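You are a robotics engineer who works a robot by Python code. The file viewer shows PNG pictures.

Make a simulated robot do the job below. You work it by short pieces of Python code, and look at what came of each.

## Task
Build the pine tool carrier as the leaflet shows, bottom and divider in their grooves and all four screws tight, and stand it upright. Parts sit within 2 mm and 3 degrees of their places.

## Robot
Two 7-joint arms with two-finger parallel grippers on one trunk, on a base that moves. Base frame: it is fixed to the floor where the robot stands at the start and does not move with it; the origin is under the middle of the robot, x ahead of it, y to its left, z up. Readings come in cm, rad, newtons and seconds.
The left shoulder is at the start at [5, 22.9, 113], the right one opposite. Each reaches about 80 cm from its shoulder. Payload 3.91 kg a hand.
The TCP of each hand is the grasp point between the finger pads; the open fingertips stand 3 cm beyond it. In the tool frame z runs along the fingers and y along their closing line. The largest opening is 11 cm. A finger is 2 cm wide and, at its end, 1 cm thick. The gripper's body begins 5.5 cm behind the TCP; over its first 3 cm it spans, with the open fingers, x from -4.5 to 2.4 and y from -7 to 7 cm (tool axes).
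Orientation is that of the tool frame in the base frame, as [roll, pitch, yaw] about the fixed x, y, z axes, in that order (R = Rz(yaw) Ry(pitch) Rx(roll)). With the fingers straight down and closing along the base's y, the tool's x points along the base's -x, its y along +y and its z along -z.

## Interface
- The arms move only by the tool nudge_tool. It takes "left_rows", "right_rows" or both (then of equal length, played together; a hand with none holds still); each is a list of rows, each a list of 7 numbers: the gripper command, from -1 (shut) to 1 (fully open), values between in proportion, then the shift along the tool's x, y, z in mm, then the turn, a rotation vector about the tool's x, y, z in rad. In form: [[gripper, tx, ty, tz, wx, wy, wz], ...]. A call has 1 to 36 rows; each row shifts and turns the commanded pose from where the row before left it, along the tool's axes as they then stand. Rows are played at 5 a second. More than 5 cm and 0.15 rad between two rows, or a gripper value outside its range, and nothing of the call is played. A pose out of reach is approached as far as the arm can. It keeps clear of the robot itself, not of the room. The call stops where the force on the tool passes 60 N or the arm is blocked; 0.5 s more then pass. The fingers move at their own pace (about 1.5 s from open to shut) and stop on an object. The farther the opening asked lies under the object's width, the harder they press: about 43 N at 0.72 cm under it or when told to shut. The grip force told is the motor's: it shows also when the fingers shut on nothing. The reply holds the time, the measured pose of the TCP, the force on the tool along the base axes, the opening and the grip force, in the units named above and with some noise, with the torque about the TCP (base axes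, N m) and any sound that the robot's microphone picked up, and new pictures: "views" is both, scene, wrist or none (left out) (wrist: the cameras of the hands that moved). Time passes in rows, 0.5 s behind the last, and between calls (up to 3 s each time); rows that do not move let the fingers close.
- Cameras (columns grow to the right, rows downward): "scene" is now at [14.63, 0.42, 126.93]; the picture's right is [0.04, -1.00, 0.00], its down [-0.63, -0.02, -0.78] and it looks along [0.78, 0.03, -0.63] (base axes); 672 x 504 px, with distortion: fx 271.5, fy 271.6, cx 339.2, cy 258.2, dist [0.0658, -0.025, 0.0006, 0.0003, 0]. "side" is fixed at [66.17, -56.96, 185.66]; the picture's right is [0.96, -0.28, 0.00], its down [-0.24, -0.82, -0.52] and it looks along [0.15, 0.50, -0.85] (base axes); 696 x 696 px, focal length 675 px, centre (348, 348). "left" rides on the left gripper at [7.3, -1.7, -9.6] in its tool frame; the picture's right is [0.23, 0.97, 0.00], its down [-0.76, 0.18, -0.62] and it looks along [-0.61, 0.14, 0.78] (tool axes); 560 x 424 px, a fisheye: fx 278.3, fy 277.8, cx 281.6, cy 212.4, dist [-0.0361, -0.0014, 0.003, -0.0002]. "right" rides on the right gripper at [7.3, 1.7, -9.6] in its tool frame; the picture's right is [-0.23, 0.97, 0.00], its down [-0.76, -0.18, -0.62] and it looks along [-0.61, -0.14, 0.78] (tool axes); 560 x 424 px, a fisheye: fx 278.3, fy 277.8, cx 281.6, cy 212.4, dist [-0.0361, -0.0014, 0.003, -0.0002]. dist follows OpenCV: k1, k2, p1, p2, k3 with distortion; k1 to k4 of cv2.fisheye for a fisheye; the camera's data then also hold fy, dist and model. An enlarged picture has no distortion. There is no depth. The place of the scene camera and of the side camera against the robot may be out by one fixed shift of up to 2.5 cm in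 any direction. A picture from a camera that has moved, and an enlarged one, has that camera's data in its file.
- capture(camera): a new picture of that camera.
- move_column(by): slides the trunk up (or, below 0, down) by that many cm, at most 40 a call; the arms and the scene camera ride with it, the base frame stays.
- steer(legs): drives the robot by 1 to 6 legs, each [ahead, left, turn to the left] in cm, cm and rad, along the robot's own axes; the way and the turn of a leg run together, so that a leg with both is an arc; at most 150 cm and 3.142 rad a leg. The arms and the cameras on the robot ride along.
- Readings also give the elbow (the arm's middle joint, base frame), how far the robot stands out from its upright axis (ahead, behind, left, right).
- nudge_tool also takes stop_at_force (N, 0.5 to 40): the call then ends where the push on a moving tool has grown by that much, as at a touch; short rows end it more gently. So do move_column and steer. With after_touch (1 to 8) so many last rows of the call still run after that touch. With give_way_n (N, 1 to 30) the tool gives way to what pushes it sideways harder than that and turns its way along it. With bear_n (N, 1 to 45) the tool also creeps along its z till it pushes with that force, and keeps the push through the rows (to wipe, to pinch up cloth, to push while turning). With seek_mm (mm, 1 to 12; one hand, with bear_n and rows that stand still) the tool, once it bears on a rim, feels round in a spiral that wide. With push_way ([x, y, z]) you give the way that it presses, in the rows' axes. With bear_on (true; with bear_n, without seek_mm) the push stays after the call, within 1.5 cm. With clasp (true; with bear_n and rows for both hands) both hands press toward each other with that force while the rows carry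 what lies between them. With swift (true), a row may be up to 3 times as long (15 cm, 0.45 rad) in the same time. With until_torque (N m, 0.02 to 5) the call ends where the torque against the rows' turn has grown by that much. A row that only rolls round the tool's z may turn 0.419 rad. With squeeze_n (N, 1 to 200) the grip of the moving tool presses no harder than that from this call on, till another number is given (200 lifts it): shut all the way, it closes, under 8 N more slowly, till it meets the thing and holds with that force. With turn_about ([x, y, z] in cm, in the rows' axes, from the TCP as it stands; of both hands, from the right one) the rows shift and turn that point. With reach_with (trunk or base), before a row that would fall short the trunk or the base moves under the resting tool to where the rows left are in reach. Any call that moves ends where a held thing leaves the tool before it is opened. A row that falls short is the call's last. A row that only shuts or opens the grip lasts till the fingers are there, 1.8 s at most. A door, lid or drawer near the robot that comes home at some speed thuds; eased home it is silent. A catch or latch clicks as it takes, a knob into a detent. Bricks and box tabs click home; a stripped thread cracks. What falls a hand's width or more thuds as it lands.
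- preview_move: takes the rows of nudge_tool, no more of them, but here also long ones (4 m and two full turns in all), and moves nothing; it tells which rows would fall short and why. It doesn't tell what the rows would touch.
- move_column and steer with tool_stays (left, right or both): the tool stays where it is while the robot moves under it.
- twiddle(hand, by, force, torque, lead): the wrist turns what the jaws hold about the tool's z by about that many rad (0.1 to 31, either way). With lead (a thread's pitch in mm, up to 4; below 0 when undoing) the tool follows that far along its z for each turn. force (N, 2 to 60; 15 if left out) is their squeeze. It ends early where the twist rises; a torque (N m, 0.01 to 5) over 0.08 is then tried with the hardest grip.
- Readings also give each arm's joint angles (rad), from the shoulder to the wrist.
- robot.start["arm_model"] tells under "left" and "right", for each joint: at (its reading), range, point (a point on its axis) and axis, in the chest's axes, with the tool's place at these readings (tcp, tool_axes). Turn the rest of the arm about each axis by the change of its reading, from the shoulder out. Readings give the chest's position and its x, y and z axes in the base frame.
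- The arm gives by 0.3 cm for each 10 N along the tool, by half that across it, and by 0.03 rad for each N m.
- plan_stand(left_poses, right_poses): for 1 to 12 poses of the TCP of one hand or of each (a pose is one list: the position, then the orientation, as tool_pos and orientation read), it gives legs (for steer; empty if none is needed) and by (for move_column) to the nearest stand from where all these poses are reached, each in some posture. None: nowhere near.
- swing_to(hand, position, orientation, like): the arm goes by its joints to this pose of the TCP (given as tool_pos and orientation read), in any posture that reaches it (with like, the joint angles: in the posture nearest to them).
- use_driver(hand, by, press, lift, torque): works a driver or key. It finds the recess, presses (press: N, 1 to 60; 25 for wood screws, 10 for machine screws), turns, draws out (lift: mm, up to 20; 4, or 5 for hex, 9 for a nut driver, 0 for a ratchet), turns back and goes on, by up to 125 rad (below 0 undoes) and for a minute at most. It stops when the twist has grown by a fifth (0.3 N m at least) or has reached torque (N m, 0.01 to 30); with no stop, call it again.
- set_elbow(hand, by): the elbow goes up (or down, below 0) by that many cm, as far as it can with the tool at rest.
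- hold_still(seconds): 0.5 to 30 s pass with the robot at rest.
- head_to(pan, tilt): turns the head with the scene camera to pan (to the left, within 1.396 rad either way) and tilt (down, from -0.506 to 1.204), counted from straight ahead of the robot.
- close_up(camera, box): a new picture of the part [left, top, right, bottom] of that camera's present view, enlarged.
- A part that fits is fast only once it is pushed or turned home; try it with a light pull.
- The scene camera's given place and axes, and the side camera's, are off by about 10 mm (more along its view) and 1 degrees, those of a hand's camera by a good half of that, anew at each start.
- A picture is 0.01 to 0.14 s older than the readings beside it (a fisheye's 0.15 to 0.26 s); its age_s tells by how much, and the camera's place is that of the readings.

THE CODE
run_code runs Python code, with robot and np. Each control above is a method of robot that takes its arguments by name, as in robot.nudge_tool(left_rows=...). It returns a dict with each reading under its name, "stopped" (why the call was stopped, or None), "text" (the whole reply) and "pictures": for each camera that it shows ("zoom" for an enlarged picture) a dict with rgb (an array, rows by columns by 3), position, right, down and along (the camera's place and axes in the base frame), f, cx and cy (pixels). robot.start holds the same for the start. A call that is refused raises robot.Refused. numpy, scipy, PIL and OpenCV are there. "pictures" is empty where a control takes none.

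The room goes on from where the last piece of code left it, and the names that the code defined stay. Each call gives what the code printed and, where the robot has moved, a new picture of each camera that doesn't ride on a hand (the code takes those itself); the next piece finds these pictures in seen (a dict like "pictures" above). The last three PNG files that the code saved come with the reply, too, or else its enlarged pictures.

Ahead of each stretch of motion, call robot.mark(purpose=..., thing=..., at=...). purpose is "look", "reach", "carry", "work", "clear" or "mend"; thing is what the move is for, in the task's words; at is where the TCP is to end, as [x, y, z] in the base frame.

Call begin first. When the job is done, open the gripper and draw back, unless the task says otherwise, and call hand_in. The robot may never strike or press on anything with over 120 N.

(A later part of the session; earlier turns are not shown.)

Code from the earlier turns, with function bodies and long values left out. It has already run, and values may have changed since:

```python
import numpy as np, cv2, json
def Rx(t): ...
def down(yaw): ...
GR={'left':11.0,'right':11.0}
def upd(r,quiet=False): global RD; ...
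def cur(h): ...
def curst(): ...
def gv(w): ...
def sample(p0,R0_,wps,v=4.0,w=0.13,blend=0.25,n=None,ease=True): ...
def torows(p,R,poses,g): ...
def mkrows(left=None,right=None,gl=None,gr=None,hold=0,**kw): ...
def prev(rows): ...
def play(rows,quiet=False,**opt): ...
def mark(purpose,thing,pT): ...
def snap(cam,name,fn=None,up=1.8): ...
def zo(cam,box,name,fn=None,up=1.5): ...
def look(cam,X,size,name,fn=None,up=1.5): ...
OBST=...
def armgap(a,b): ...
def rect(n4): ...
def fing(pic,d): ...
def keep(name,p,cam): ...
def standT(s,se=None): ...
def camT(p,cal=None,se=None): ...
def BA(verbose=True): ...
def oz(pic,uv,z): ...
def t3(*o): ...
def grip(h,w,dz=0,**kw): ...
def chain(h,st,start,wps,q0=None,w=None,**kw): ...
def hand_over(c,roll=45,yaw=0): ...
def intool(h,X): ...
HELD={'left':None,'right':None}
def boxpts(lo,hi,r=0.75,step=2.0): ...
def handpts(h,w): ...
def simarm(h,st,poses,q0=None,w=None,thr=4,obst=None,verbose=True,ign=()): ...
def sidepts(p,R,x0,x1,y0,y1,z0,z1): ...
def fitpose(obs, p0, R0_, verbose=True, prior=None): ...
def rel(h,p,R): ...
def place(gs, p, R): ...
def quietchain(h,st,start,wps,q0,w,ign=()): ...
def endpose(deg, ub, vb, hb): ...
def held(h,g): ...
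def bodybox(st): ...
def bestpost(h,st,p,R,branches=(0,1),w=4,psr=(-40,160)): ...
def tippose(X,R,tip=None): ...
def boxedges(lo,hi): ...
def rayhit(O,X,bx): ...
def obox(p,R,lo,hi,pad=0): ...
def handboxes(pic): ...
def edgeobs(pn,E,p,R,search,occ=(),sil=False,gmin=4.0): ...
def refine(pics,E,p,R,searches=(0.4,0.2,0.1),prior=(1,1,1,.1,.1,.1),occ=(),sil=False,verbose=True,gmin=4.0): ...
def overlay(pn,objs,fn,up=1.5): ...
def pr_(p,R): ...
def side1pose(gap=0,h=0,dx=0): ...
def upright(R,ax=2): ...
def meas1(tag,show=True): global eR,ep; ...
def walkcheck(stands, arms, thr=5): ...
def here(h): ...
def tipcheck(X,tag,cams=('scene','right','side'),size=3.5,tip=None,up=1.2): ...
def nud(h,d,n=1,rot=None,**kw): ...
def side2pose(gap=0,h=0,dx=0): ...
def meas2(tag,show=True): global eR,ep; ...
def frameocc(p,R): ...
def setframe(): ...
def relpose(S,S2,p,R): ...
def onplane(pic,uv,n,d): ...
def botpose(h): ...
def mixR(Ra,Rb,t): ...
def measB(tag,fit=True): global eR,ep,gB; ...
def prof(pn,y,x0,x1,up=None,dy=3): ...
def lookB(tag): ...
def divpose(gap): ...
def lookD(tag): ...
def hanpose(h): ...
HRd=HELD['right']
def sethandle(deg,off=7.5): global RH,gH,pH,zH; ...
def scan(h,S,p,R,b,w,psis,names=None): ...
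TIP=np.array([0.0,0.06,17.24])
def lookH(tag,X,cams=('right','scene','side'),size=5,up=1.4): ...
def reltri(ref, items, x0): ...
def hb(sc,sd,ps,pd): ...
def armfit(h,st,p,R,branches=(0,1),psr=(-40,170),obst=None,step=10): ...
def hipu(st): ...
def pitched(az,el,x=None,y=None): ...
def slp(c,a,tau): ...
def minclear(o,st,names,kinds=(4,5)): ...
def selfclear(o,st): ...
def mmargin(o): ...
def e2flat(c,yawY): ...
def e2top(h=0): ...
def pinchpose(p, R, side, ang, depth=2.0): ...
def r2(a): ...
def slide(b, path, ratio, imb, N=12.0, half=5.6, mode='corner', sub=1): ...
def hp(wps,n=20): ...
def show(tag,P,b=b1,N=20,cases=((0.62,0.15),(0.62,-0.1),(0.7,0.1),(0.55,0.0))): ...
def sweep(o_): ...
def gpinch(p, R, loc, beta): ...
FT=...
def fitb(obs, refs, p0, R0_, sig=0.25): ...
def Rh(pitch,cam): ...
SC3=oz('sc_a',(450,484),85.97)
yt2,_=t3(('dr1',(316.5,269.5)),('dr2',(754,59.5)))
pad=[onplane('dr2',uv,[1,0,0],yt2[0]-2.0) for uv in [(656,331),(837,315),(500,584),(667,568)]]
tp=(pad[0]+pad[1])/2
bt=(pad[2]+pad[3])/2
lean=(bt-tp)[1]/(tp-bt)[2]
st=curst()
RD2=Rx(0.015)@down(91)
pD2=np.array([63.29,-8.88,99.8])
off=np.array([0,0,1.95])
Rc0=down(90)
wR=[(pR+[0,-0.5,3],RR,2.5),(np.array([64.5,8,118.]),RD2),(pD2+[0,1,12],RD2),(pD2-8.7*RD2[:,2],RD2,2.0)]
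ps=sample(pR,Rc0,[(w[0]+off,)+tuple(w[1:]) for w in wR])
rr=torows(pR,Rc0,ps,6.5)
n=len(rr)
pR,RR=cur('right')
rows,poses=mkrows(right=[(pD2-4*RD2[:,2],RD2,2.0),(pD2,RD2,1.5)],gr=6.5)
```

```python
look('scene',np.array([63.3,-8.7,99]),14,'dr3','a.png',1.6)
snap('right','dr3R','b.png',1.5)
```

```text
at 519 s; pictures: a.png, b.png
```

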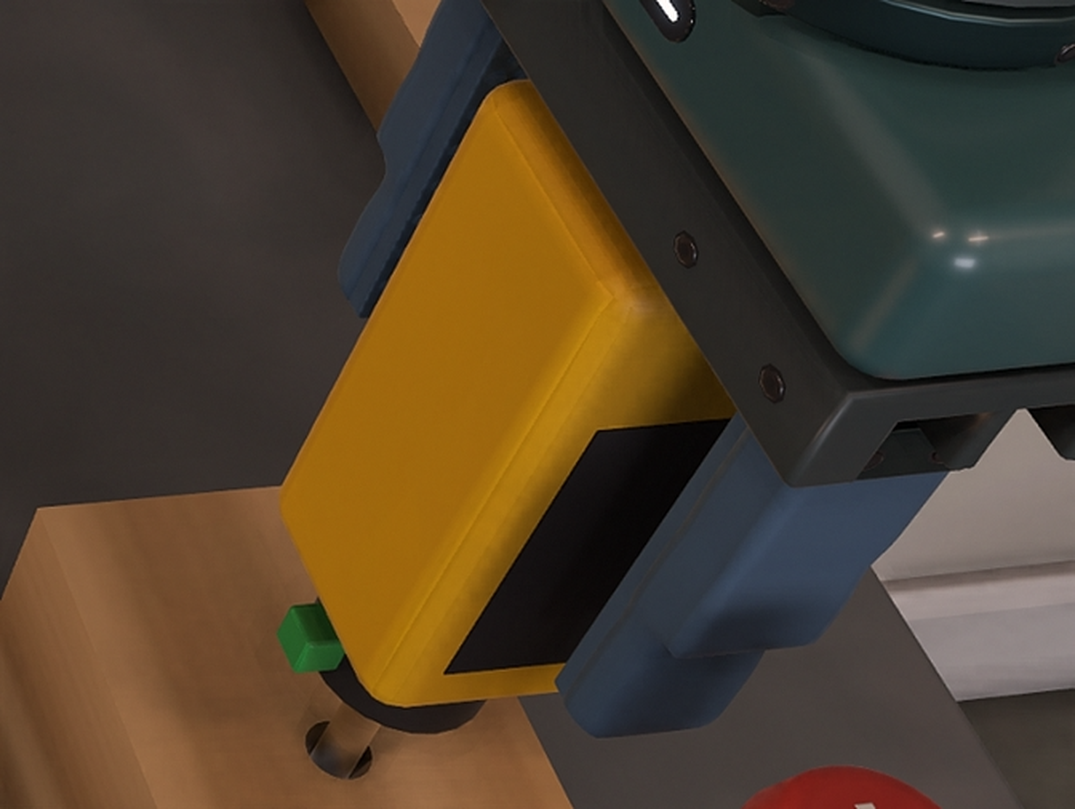

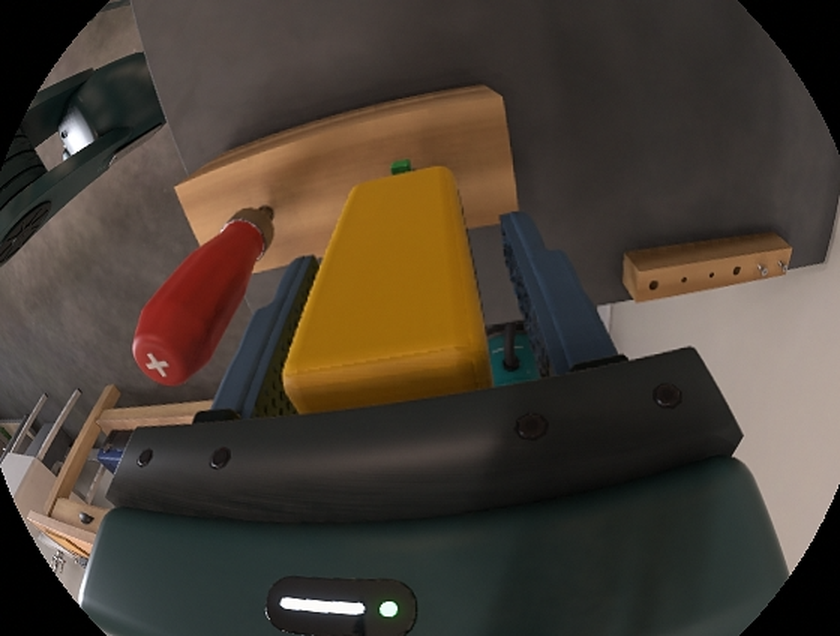

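```python
f1=onplane('dr3',(556,683),[1,0,0],60.05);pd=[onplane('dr3',uv,[1,0,0],61.29) for uv in [(596,431),(444,673)]];print(f1,pd)
dv=(pd[0][1]*0.3+pd[1][1]*0.7-1.3)-(f1[1]-1.0);print('pad minus finger centre',dv)
print(HRd[:3],HRd.shape)
```

```text
[60.05 -8.19 96.66] [array([ 61.29,  -7.7 , 101.36]), array([61.29, -7.6 , 94.95])]
pad minus finger centre 0.2613956312920003
[[ 0.    0.   -2.7   2.    6.  ]
 [ 0.    0.   -1.16  2.    6.  ]
 [ 0.    0.    0.38  2.    6.  ]] (16, 5)
at 519 s; pictures: none, as the robot has not moved
```

```python
pR,RR=cur('right');t=RR.T@np.array([0,1.3,0])
r=upd(robot.nudge_tool(right_rows=[[gv(5.2),*[float(x) for x in t],0,0,0],[-1,0,0,0,0,0,0]]));GR['right']=0
HELD['right']=HRd;YEL=OBST.pop('yel');st=curst();pR,RR=cur('right');pD3,RD3=pR.copy(),RR.copy()
ph,Rh_=tippose(SC3+[0,0,1.3],down(90))
wR=[(pR-8.0*RR[:,2],RR,2.2),(np.array([75,-14,109.]),down(90)),(ph+[-1,0,2.0],down(90)),(ph,down(90),1.5)]
rows,poses=mkrows(right=wR);simarm('right',st,poses['right'],thr=3);prev(rows)
```

```text
t 520.5 stopped: None | stand [ 24.8  16.   19.8 125.9]
 L p[ 66.09  32.16 111.14] z[0.699, -0.715, -0.0] x[0.715, 0.699, -0.004] w3.18 g0.0 F[-0.33 -0.3   0.5 ] M[ 0.02 -0.03  0.02]
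    q[ 1.43  0.83 -1.93  2.05  1.64  0.38 -1.92] el[ 35.  67. 122.]
 R p[63.39 -9.   99.78] z[-0.001, 0.016, -1.0] x[-0.017, 1.0, 0.016] w4.16 g42.9 F[ 0.89 -0.57 -0.9 ] M[ 0.01 -0.02 -0.02]
    q[ 1.92  1.68 -2.19  2.33 -1.78  1.4  -0.56] el[ 46. -34. 124.]
  > right joints allow a turn about the tool's z of: [3.491, -2.443]
right n 16 end q [ 1.92  0.98 -2.42  0.87 -1.05  1.29 -1.5 ] el [ 63. -21. 131.] psi 107 min margin 0.02 maxstep 0.32 {('table', 'held'): (0.9, 0), ('block', 'held'): (-3.7, 1), ('rack', 'held'): (0.8, 15)}
preview: every row is in reach
at 521 s; pictures: scene, side
```

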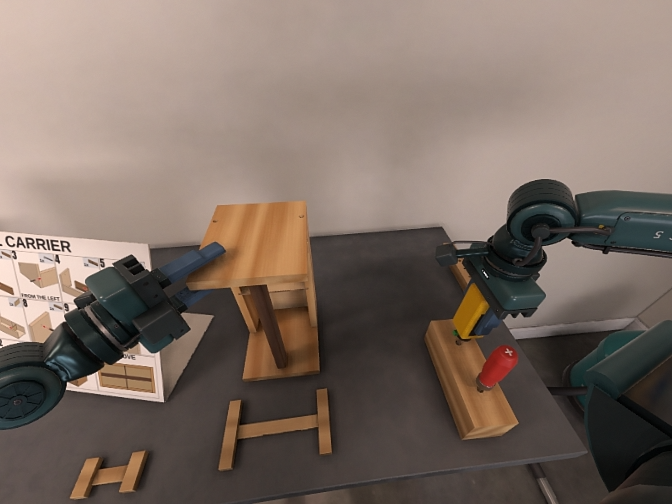

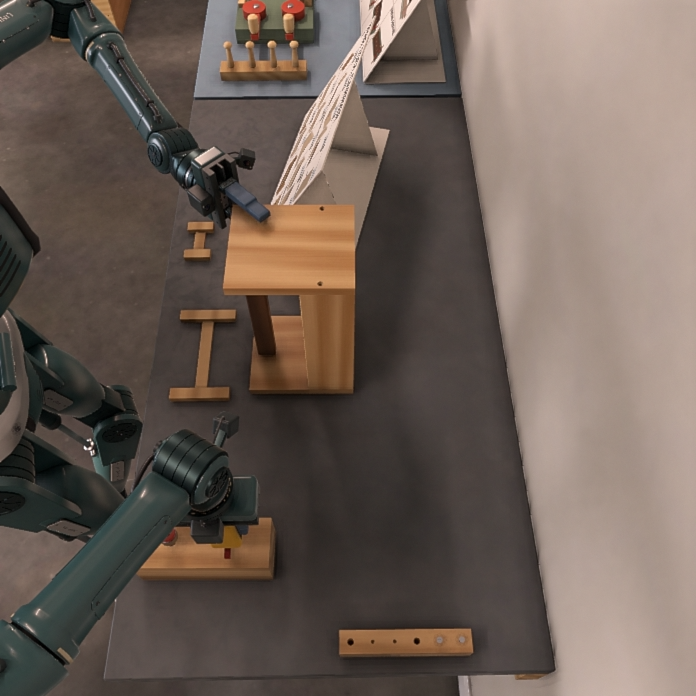

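```python
wR=[(pR-9.6*RR[:,2],RR,2.0),(np.array([75,-14,109.5]),down(90),3.0),(ph+[-1,0,2.0],down(90)),(ph,down(90),1.5)]
rows,poses=mkrows(right=wR)
tp_=np.array([p+R@TIP for p,R in poses['right']]);print(np.round(tp_[:8],2))
ok=all(np.hypot(*(t[:2]-tp_[0,:2]))<0.2 for t in tp_[:8] if t[2]<89.6);print(ok);prev(rows)
if ok:
    mark('reach','screw',ph);r=play(rows);print(ph)
```

```text
[[ 63.43  -8.73  82.92]
 [ 63.44  -8.74  84.04]
 [ 63.44  -8.77  85.84]
 [ 63.44  -8.8   87.76]
 [ 63.44  -8.83  89.68]
 [ 63.98  -9.1   91.22]
 [ 65.54  -9.8   92.04]
 [ 68.03 -10.9   92.19]]
True
preview: every row is in reach
t 524.7 stopped: None | stand [ 24.7  15.8  19.8 125.5]
 L p[ 66.05  32.15 111.13] z[0.699, -0.715, -0.0] x[0.715, 0.699, -0.004] w3.18 g0.2 F[0.58 0.17 0.1 ] M[ 0.    0.02 -0.02]
    q[ 1.44  0.84 -1.92  2.05  1.66  0.37 -1.93] el[ 35.  67. 122.]
 R p[ 91.56 -20.91 104.5 ] z[0.008, -0.004, -1.0] x[0.002, 1.0, -0.004] w4.16 g42.4 F[-0.06  0.92 -2.8 ] M[0.   0.02 0.01]
    q[ 1.74  1.06 -1.99  0.88 -1.34  1.42 -1.44] el[ 62. -23. 128.]
  > right joints allow a turn about the tool's z of: [4.538, -1.571]
[ 91.68 -20.95 104.51]
at 525 s; pictures: scene, side
```

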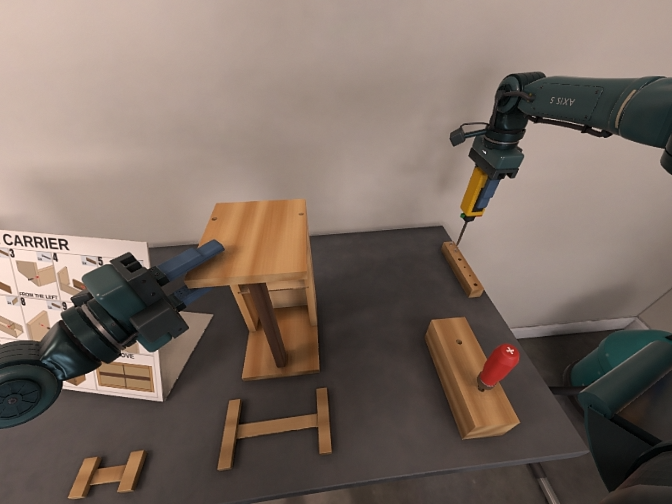

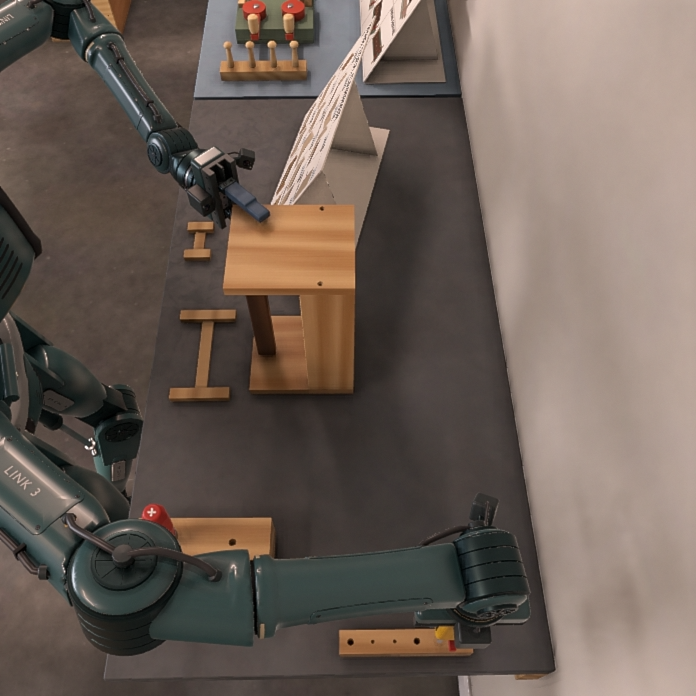

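```python
tipcheck(SC3,'s3a')
```

```text
scene tip,target [[419.0, 273.0], [393.0, 340.0]]
right tip,target [[334.0, 360.0], [333.0, 323.0]]
side tip,target [[436.0, 407.0], [411.0, 432.0]]
at 525 s; pictures: a.png, b.png, c.png
```

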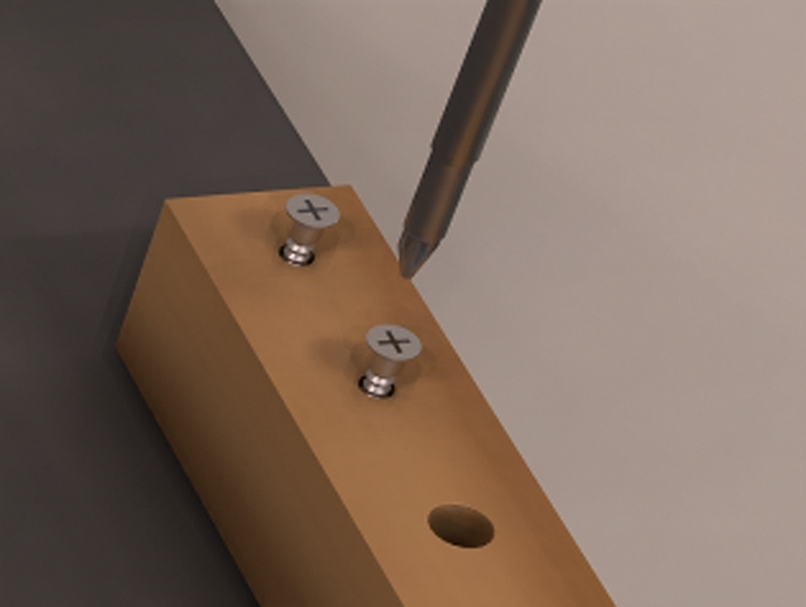

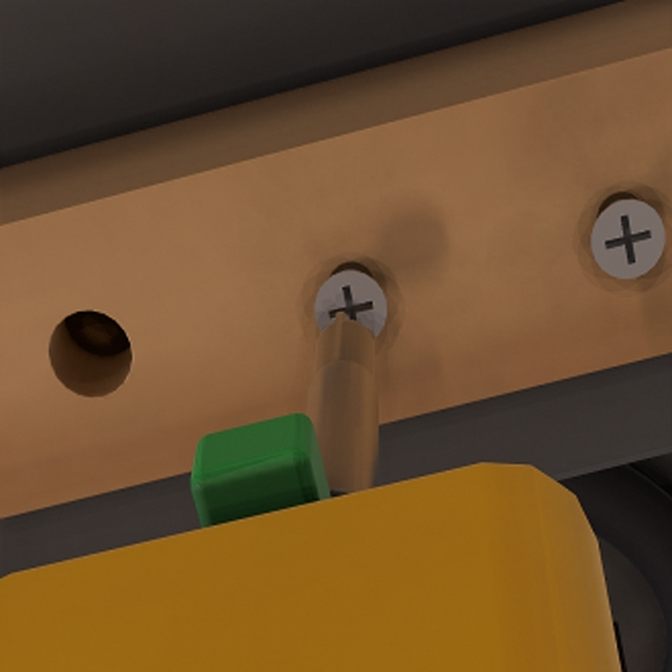

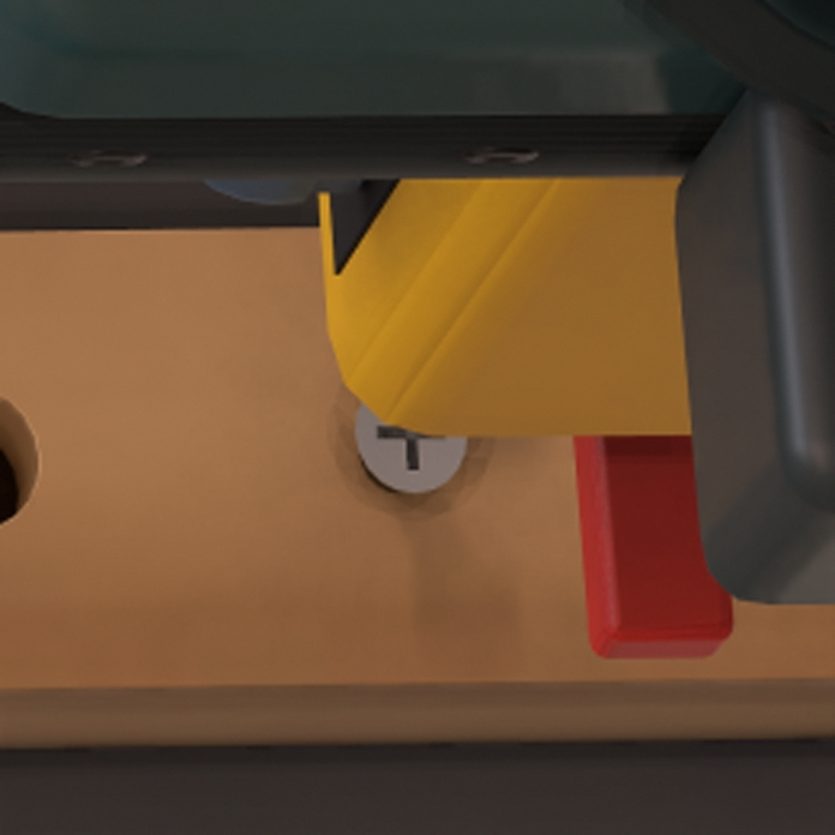

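```python
x=reltri(SC3,[('s3ascene',(394,342),(406,277),(0,0,0)),('s3aright',(351,306),(344,339),(0,0,0.65))],[0,0,1.3])
pR,RR=cur('right');print(RR.T@(SC3+x-pR))
```

```text
offset [-0.    0.21  1.3 ] res px [-0.1 -0.  -0.   0.1]
[ 0.24  0.04 17.23]
at 525 s; pictures: none, as the robot has not moved
```

```python
TIP=np.array([0.22,0.04,17.23]);STIP=TIP+[0,0.02,3.23]
mark('reach','screw',cur('right')[0]+[0,-0.21,-0.6])
r=nud('right',[0,-0.21,-0.6],n=2)
```

```text
t 525.4 stopped: None | stand [ 24.7  15.8  19.8 125.5]
 L p[ 66.06  32.15 111.14] z[0.699, -0.715, -0.0] x[0.715, 0.699, -0.004] w3.18 g0.1 F[ 0.56  0.58 -0.4 ] M[0.04 0.02 0.01]
    q[ 1.44  0.84 -1.92  2.05  1.66  0.37 -1.93] el[ 35.  67. 122.]
 R p[ 91.6  -21.14 104.03] z[0.008, -0.004, -1.0] x[0.002, 1.0, -0.004] w4.16 g42.8 F[ 0.65 -0.44 -2.8 ] M[0.   0.   0.02]
    q[ 1.73  1.06 -1.99  0.88 -1.34  1.4  -1.44] el[ 62. -23. 127.]
  > right joints allow a turn about the tool's z of: [4.538, -1.571]
at 525 s; pictures: scene, side
```

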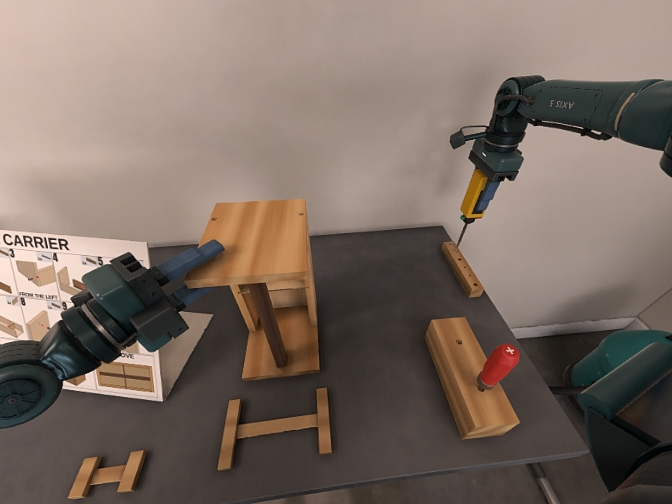

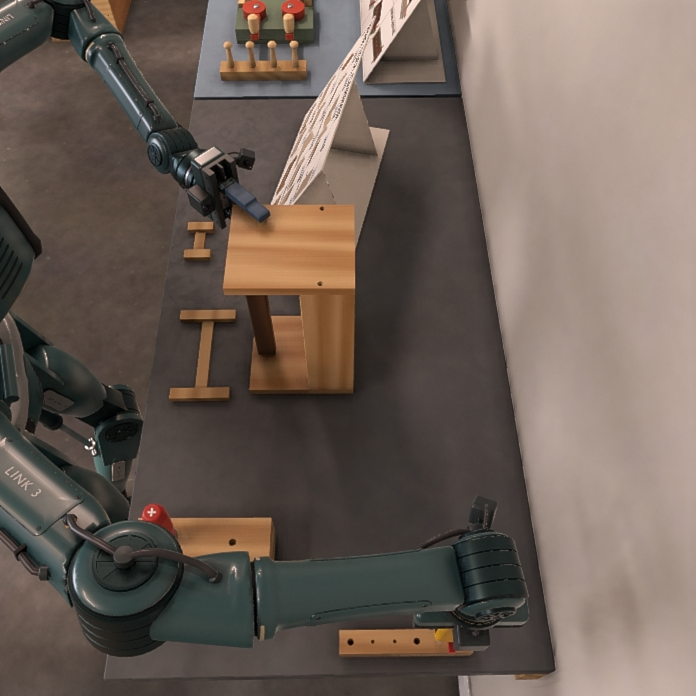

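```python
tipcheck(SC3,'s3b',cams=('scene','right'))
```

```text
scene tip,target [[411.0, 277.0], [393.0, 321.0]]
right tip,target [[338.0, 353.0], [335.0, 327.0]]
at 525 s; pictures: a.png, b.png
```

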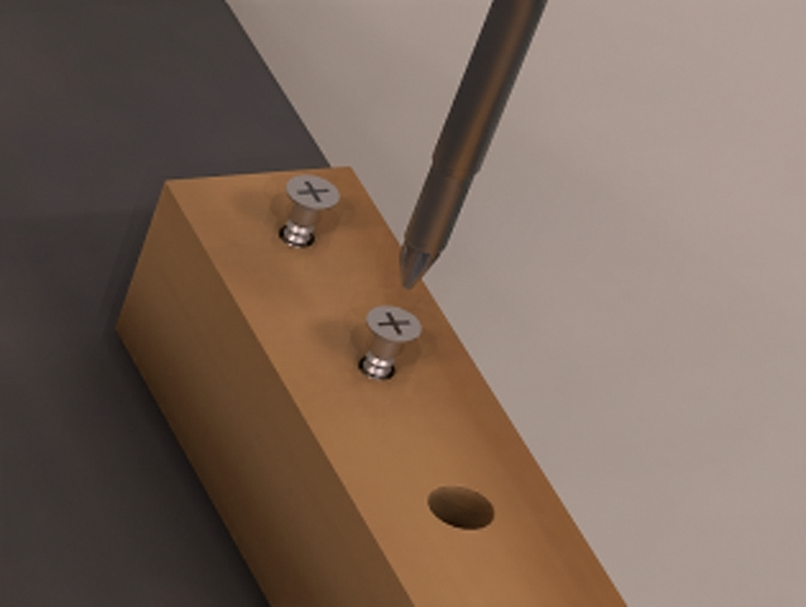

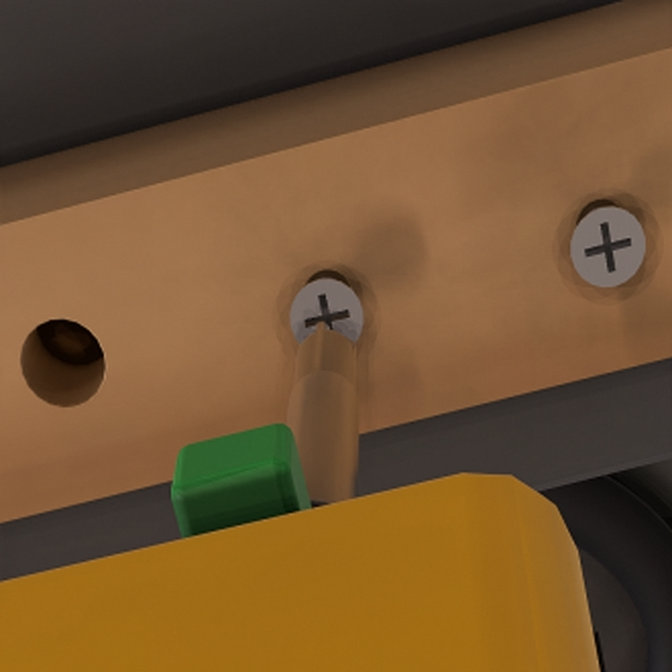

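```python
x=reltri(SC3,[('s3bscene',(394,324),(409,288),(0,0,0)),('s3bright',(327,315),(327,350),(0,0,0.65))],[0,0,0.8])
if np.hypot(x[0],x[1])<0.12:
    mark('work','screw',cur('right')[0]+[0,0,1.0])
    r=upd(robot.use_driver(hand='right',by=1,press=6,lift=20))
    print(r['text'][-400:])
```

```text
offset [0.01 0.01 0.71] res px [-2.1 -0.  -0.3  1.4]
t 565.9 stopped: None | stand [ 24.7  15.8  19.8 125.5]
 L p[ 66.06  32.15 111.13] z[0.699, -0.715, -0.0] x[0.715, 0.699, -0.004] w3.18 g0.1 F[ 0.11 -0.38 -0.2 ] M[-0.01  0.02  0.01]
    q[ 1.44  0.84 -1.92  2.05  1.66  0.37 -1.93] el[ 35.  67. 122.]
 R p[ 91.79 -20.89 105.13] z[-0.008, -0.01, -1.0] x[0.915, 0.403, -0.011] w4.16 g43.1 F[ 0.26 -0.55 -3.3 ] M[-0.02  0.03  0.  ]
    q[ 1.74  1.05 -1.97  0.85 -1.35  1.45 -0.29] el[ 62. -22. 128.]
  > turned: 0.0
ht_joint angles: [1.738, 1.049, -1.967, 0.855, -1.349, 1.447, -0.291]
right_elbow: [53.39, -38.54, 127.64]
trunk travel left (down, up): [-47.5, 2.8]
robot x, y, heading: [28.15, 8.61, 0.064]
stands out: [60.6, 29.5, 51.3, 63.3]
chest position: [28.16, 8.35, 125.53]
chest axes: [[0.9977, 0.0674, -0.0003], [-0.0674, 0.9977, 0.0003], [0.0003, -0.0003, 1.0]]
head pan, tilt: [-0.45, 0.782]
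turned: 0.0
at 566 s; pictures: scene, side
```

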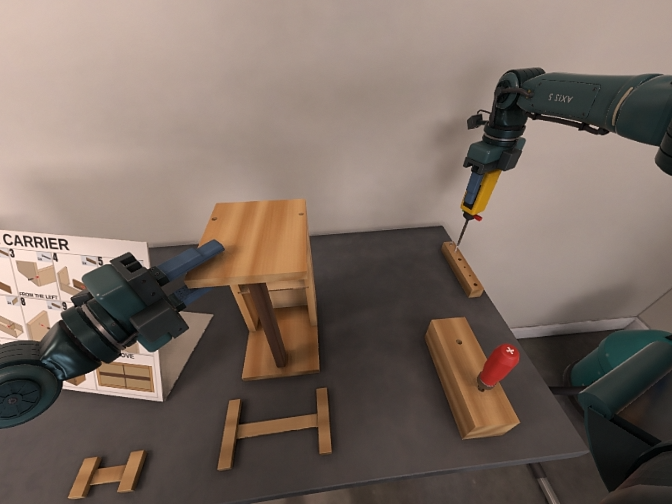

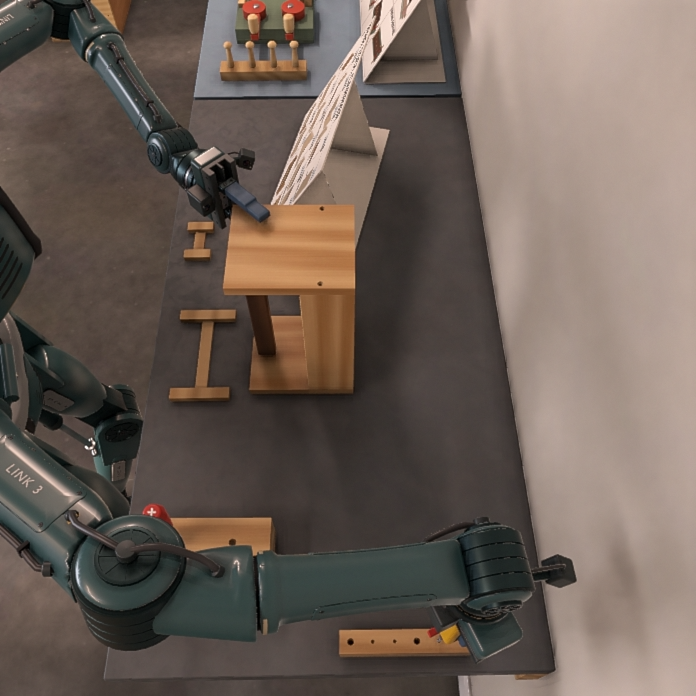

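```python
tipcheck(SC3,'s3c',cams=('scene','right'),size=4.5)
```

```text
scene tip,target [[422.0, 255.0], [384.0, 359.0]]
right tip,target [[341.0, 368.0], [335.0, 328.0]]
at 566 s; pictures: a.png, b.png
```

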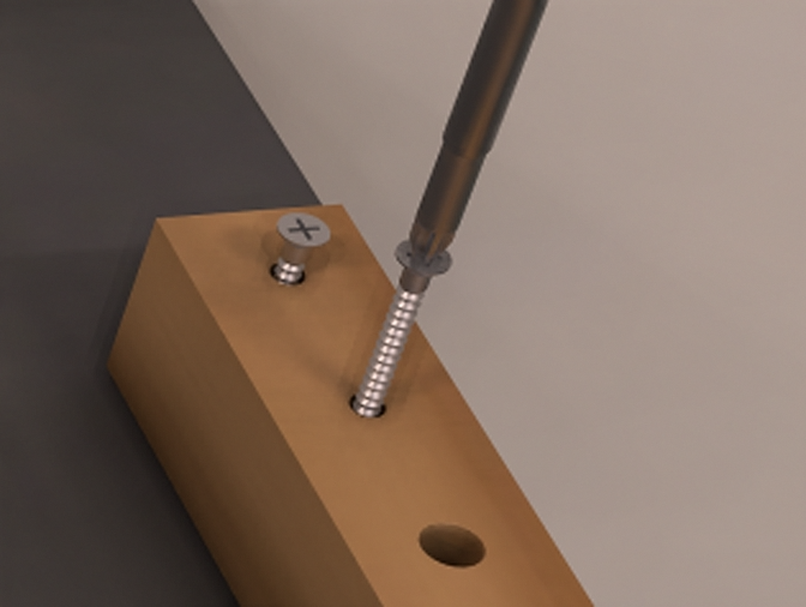

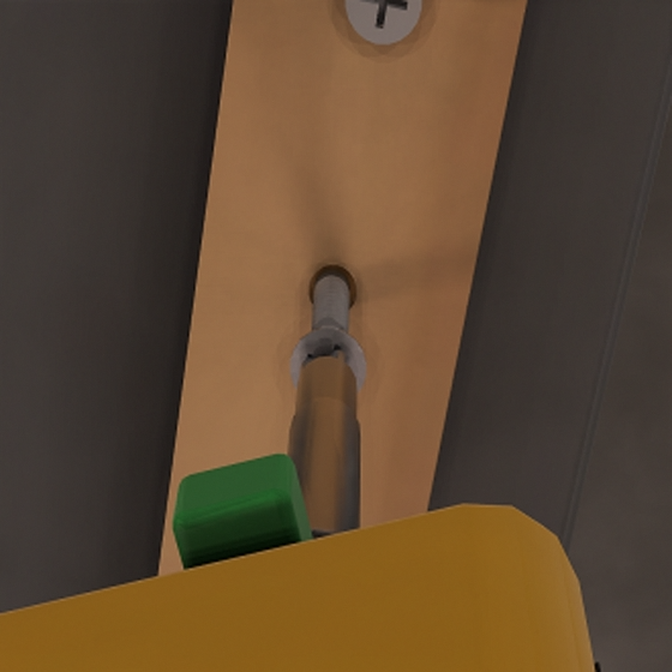

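```python
zo('side',[208,175,368,335],'g7side','a.png',1.5)
zo('scene',[180,185,340,320],'g7sc','b.png',1.6)
zo('left',[250,0,330,130],'g7L','c.png',1.5)
```

```text
at 566 s; pictures: a.png, b.png, c.png
```

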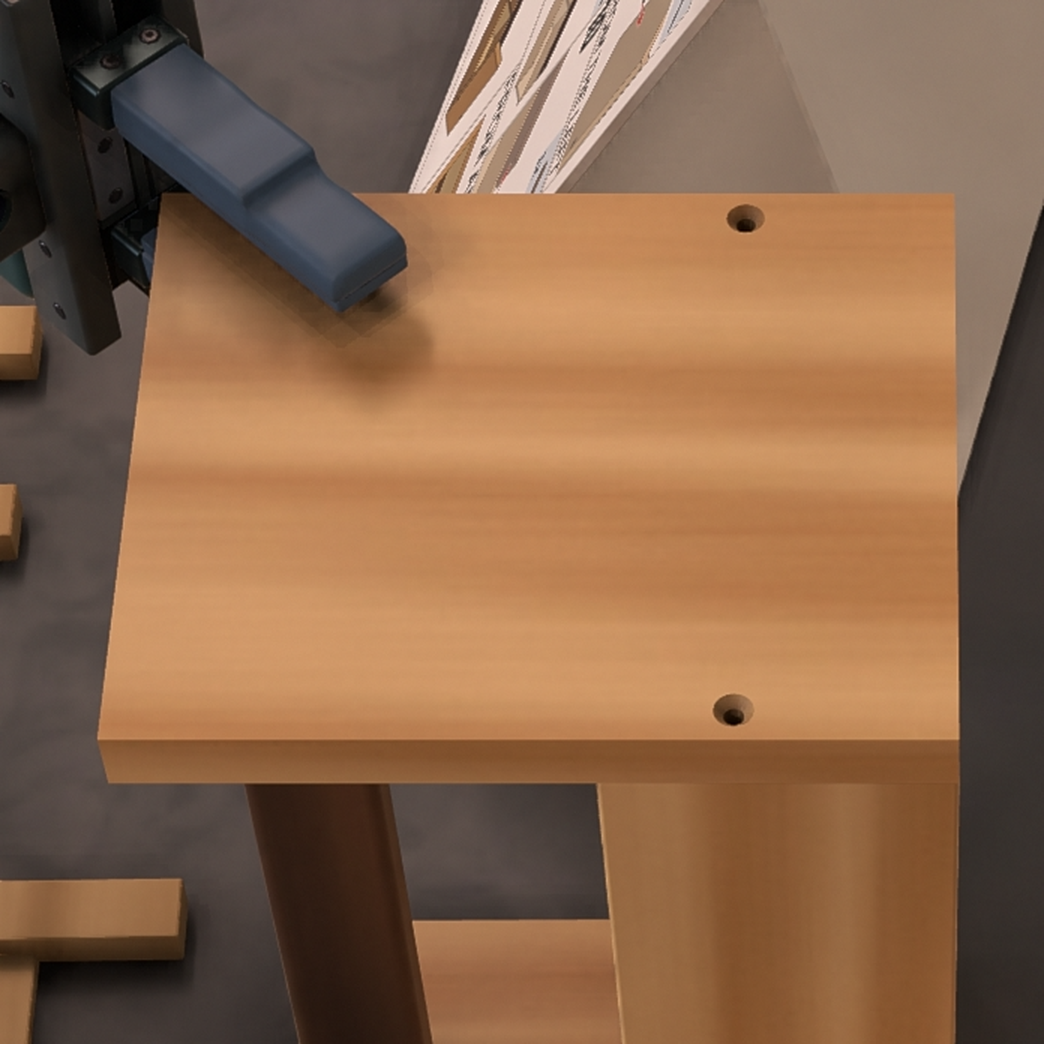

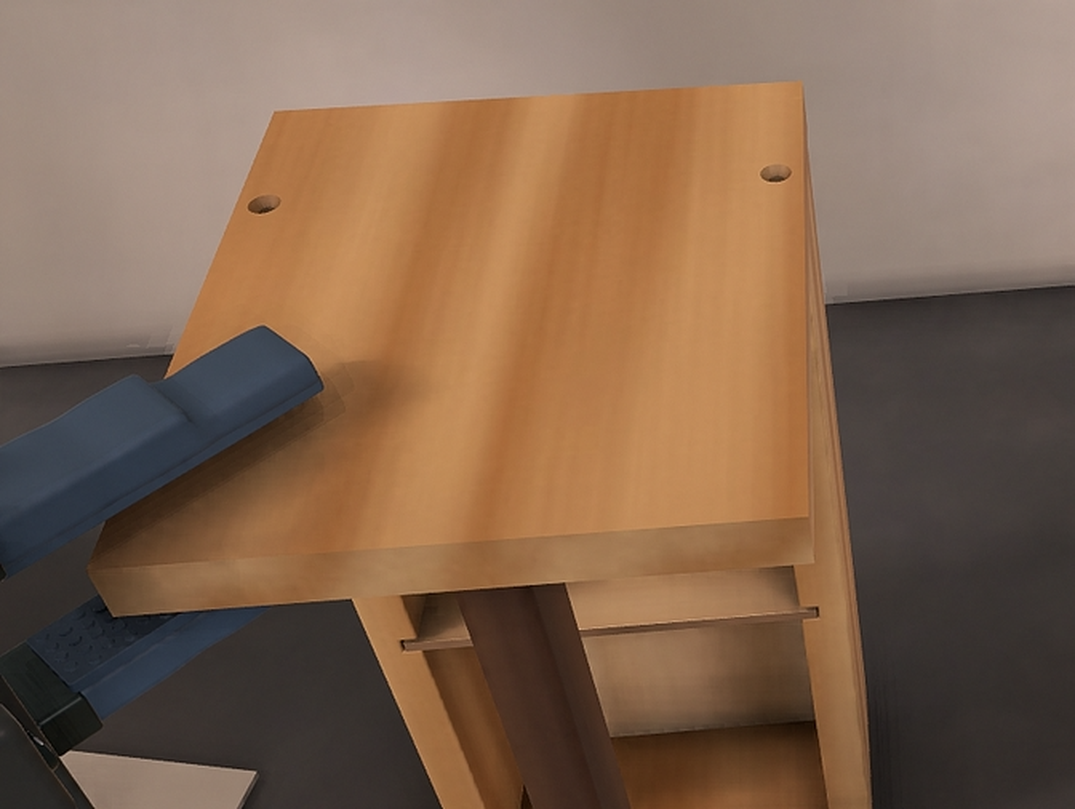

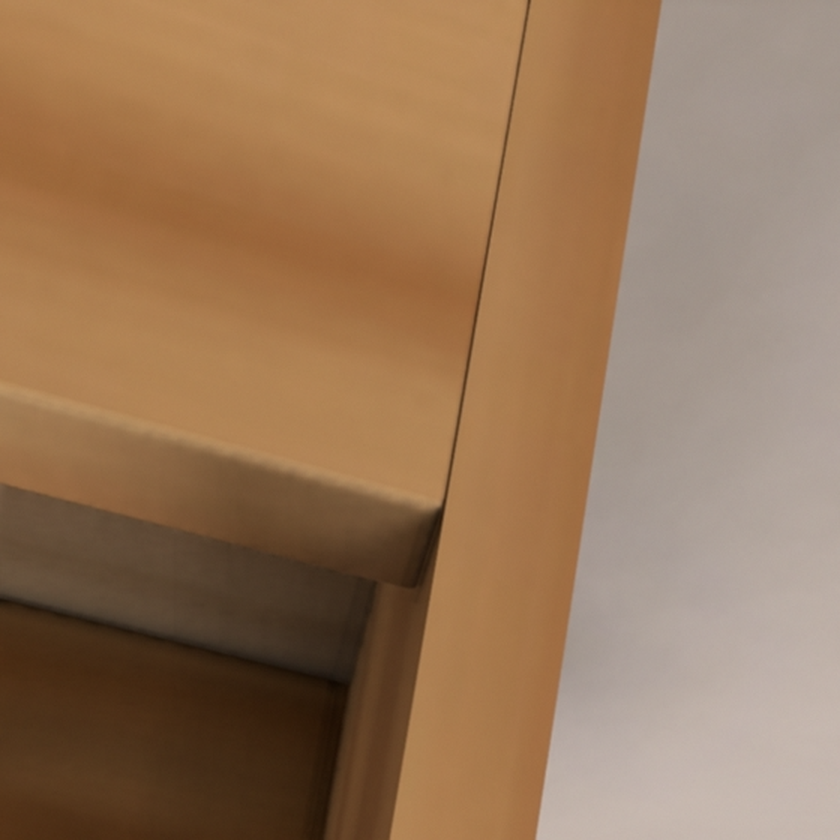

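```python
H1=oz('g7side',(733.5,710),111.95);H2=oz('g7side',(745.5,218.5),111.95);print(H1,H2,FT['p1'],FT['p2'])
print(t3(('g7side',(733.5,710)),('g7sc',(776,173.5))),t3(('g7side',(745.5,218.5)),('g7sc',(264,204))))
HELD['right']=np.vstack([HRd,[[0.22,0.05,18.5,0.4,6],[0.22,0.05,20.1,0.3,6]]])
st=curst();pR,RR=cur('right')
ph,_=tippose(H1+[0,0,1.0],down(90),STIP)
wR=[(pR-4*RR[:,2],RR,1.6),(np.array([86,-12,121.]),down(50)),(np.array([78,6,135.]),down(80)),(ph+[0,-2,2.2],down(90),3.0),(ph,down(90),1.2)]
rows,poses=mkrows(right=wR,v=3.5);a=simarm('right',st,poses['right'],thr=4);prev(rows);print(len(a),ph)
b=simarm('left',st,[cur('left')]*len(a),verbose=False);print(armgap(a,b))
```

```text
[ 75.91  19.29 111.95] [ 75.99  32.78 111.95] [ 75.91  19.33 110.45] [ 75.96  32.78 110.45]
(array([ 75.91,  19.3 , 111.92]), [0.01, 0.01]) (array([ 75.99,  32.8 , 111.94]), [0.01, 0.01])
right n 23 end q [ 2.24  0.42 -1.78  1.21 -1.02  1.85 -0.42] el [ 63.  -6. 143.] psi 116 min margin 0.06 maxstep 0.10 {('table', 'held'): (3.1, 0), ('rack', 'held'): (-1.3, 0), ('top', 'held'): (1.1, 22), ('side1', 'held'): (2.5, 22), ('bot', 'held'): (3.6, 22)}
preview: every row is in reach
23 [ 75.85  19.07 133.41]
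(12.9, 'held', 'finger')
at 566 s; pictures: scene, side
```

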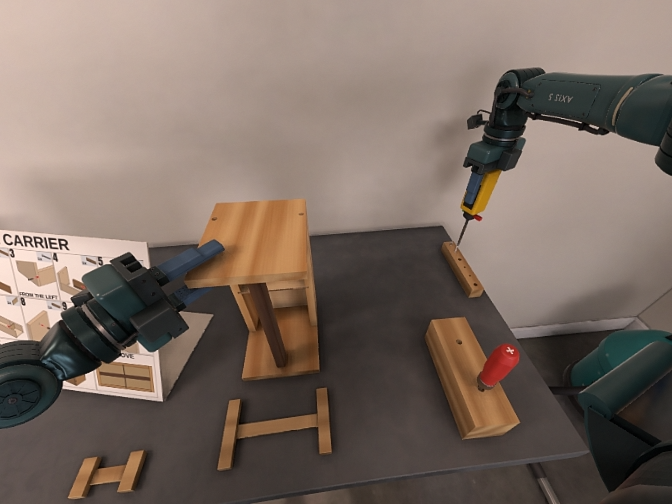

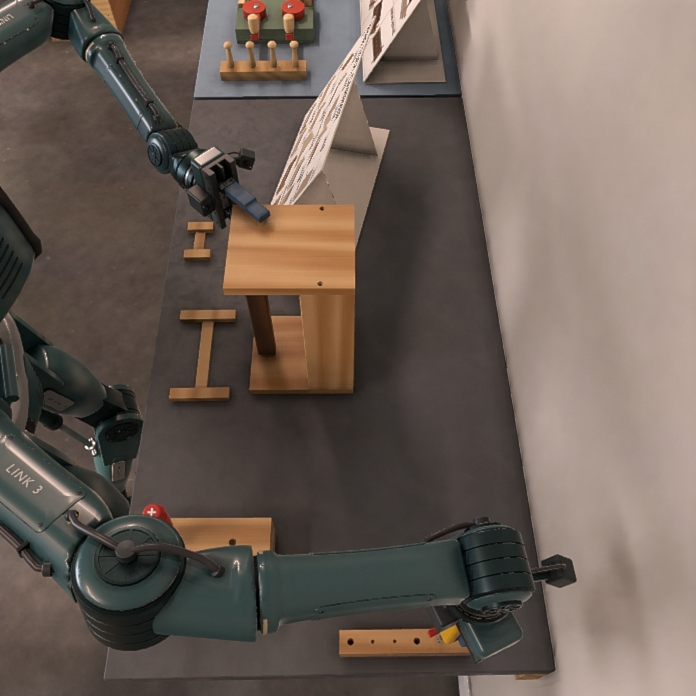

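```python
n=len(rows['right_rows']);rows['left_rows']=[[gv(3.2),0,0,0,0,0,0]]*(n-2)+[[-1.0,0,0,0,0,0,0]]*2
mark('carry','screw',ph);r=play(rows)
```

```text
t 570.8 stopped: None | stand [ 24.7  15.9  19.8 125.5]
 L p[ 66.14  32.04 111.09] z[0.699, -0.715, 0.002] x[0.715, 0.699, -0.002] w1.5 g42.5 F[0.  0.  2.1] M[ 0.03 -0.02  0.03]
    q[ 1.44  0.84 -1.92  2.05  1.66  0.37 -1.94] el[ 35.  67. 122.]
 R p[ 75.88  19.13 133.38] z[-0.004, -0.0, -1.0] x[-0.0, 1.0, -0.0] w4.16 g42.8 F[-0.33  1.15 -4.1 ] M[ 0.01 -0.03 -0.01]
    q[ 2.27  0.42 -1.84  1.22 -0.99  1.82 -0.43] el[ 62.  -6. 144.]
  > left joints allow a turn about the tool's z of: [1.047, -6.283]
  > right joints allow a turn about the tool's z of: [3.665, -2.618]
at 571 s; pictures: scene, side
```

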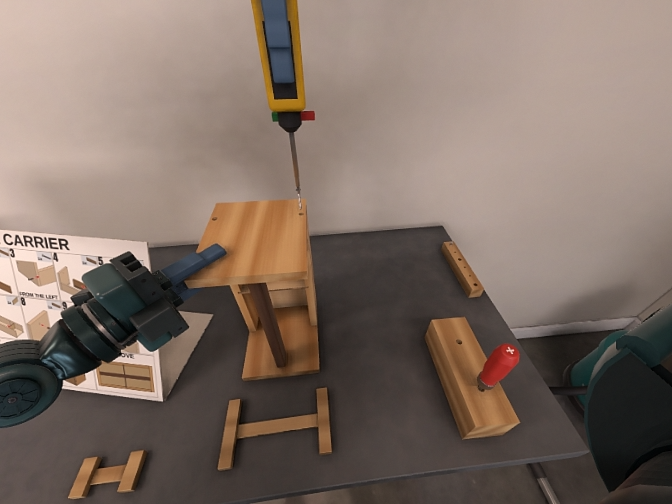

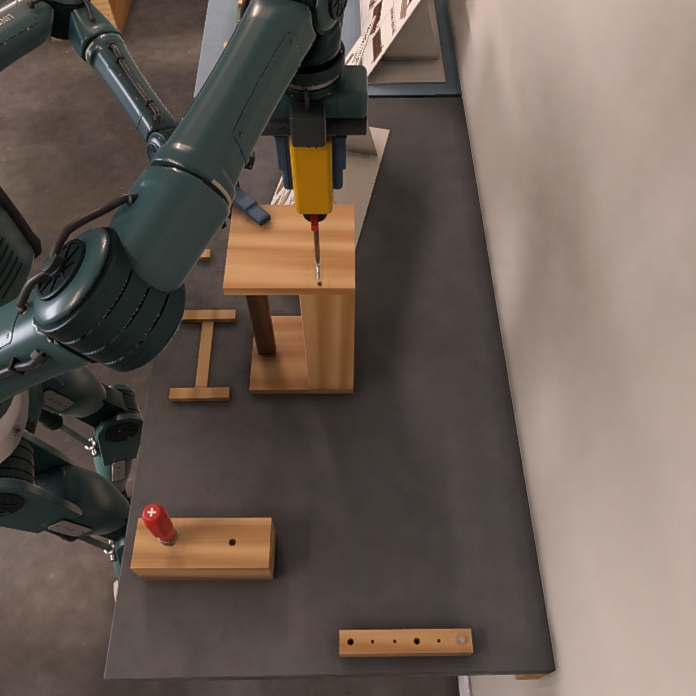

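```python
tipcheck(H1,'t1a',tip=STIP,size=4)
```

```text
scene tip,target [[388.0, 263.0], [407.0, 355.0]]
right tip,target [[335.0, 354.0], [341.0, 337.0]]
side tip,target [[415.0, 379.0], [425.0, 471.0]]
at 571 s; pictures: a.png, b.png, c.png
```

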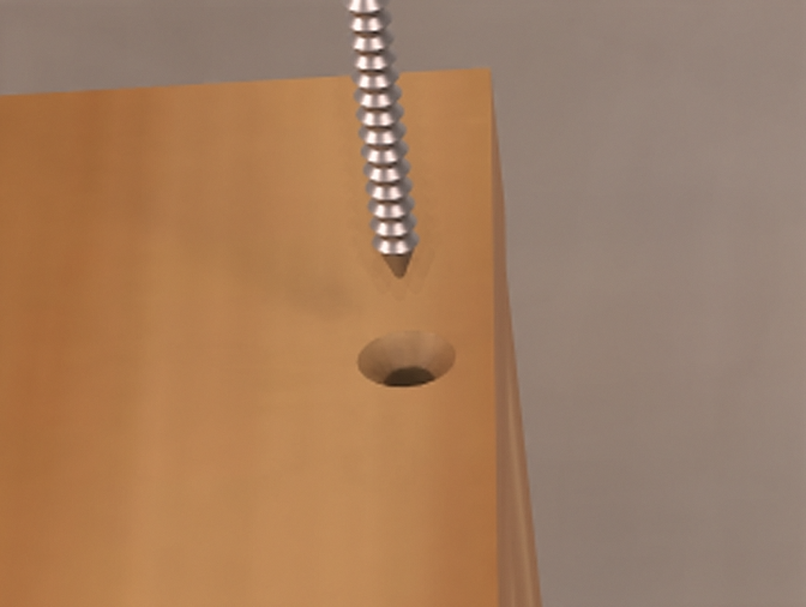

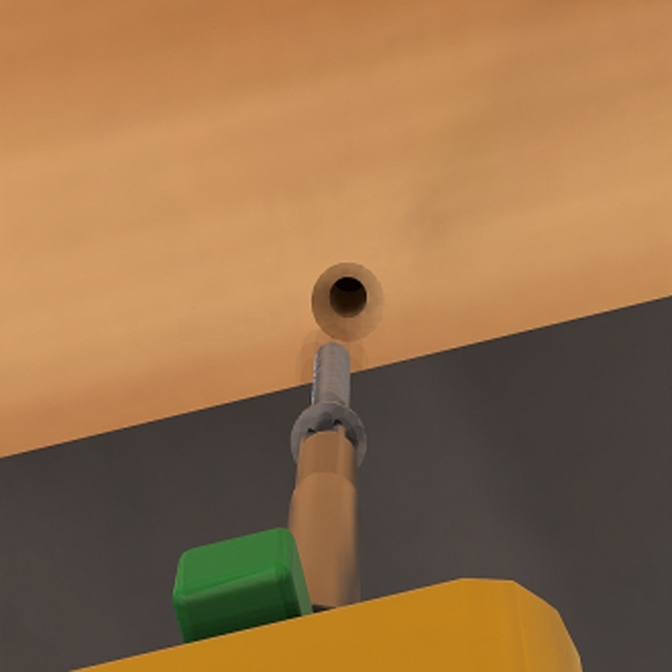

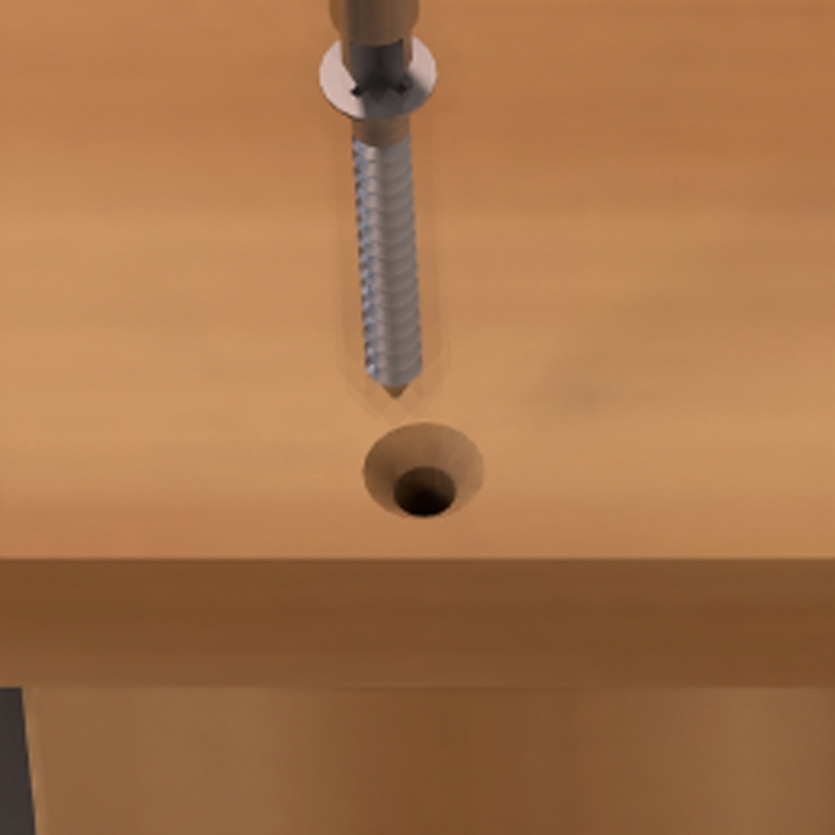

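```python
x=reltri(H1,[('t1ascene',(406.5,358),(399.5,277),(0,0,0)),('t1aside',(424,469.5),(395,396),(0,0,0))],[0,0,1])
pR,RR=cur('right');print(RR.T@(H1+x-pR),RR[:,2])
mark('carry','screw',pR-x+[0,0,0.3])
r=nud('right',np.array([0,0,0.3])-x,n=2)
```

```text
offset [-0.17 -0.05  0.92] res px [ 1.6  1.2  0.5 -1.6]
[ 0.12 -0.06 20.51] [-0. -0. -1.]
t 571.5 stopped: None | stand [ 24.7  15.9  19.8 125.5]
 L p[ 66.14  32.04 111.09] z[0.699, -0.715, 0.002] x[0.715, 0.699, -0.002] w1.5 g42.8 F[ 0.06 -0.19  3.5 ] M[-0.03 -0.02 -0.06]
    q[ 1.44  0.84 -1.92  2.06  1.66  0.37 -1.94] el[ 35.  67. 122.]
 R p[ 75.96  19.12 132.72] z[-0.004, -0.0, -1.0] x[-0.0, 1.0, -0.0] w4.16 g42.7 F[ 0.55  0.26 -4.4 ] M[ 0.   -0.01 -0.02]
    q[ 2.26  0.42 -1.84  1.23 -0.99  1.81 -0.43] el[ 63.  -6. 143.]
  > right joints allow a turn about the tool's z of: [3.665, -2.618]
at 572 s; pictures: scene, side
```

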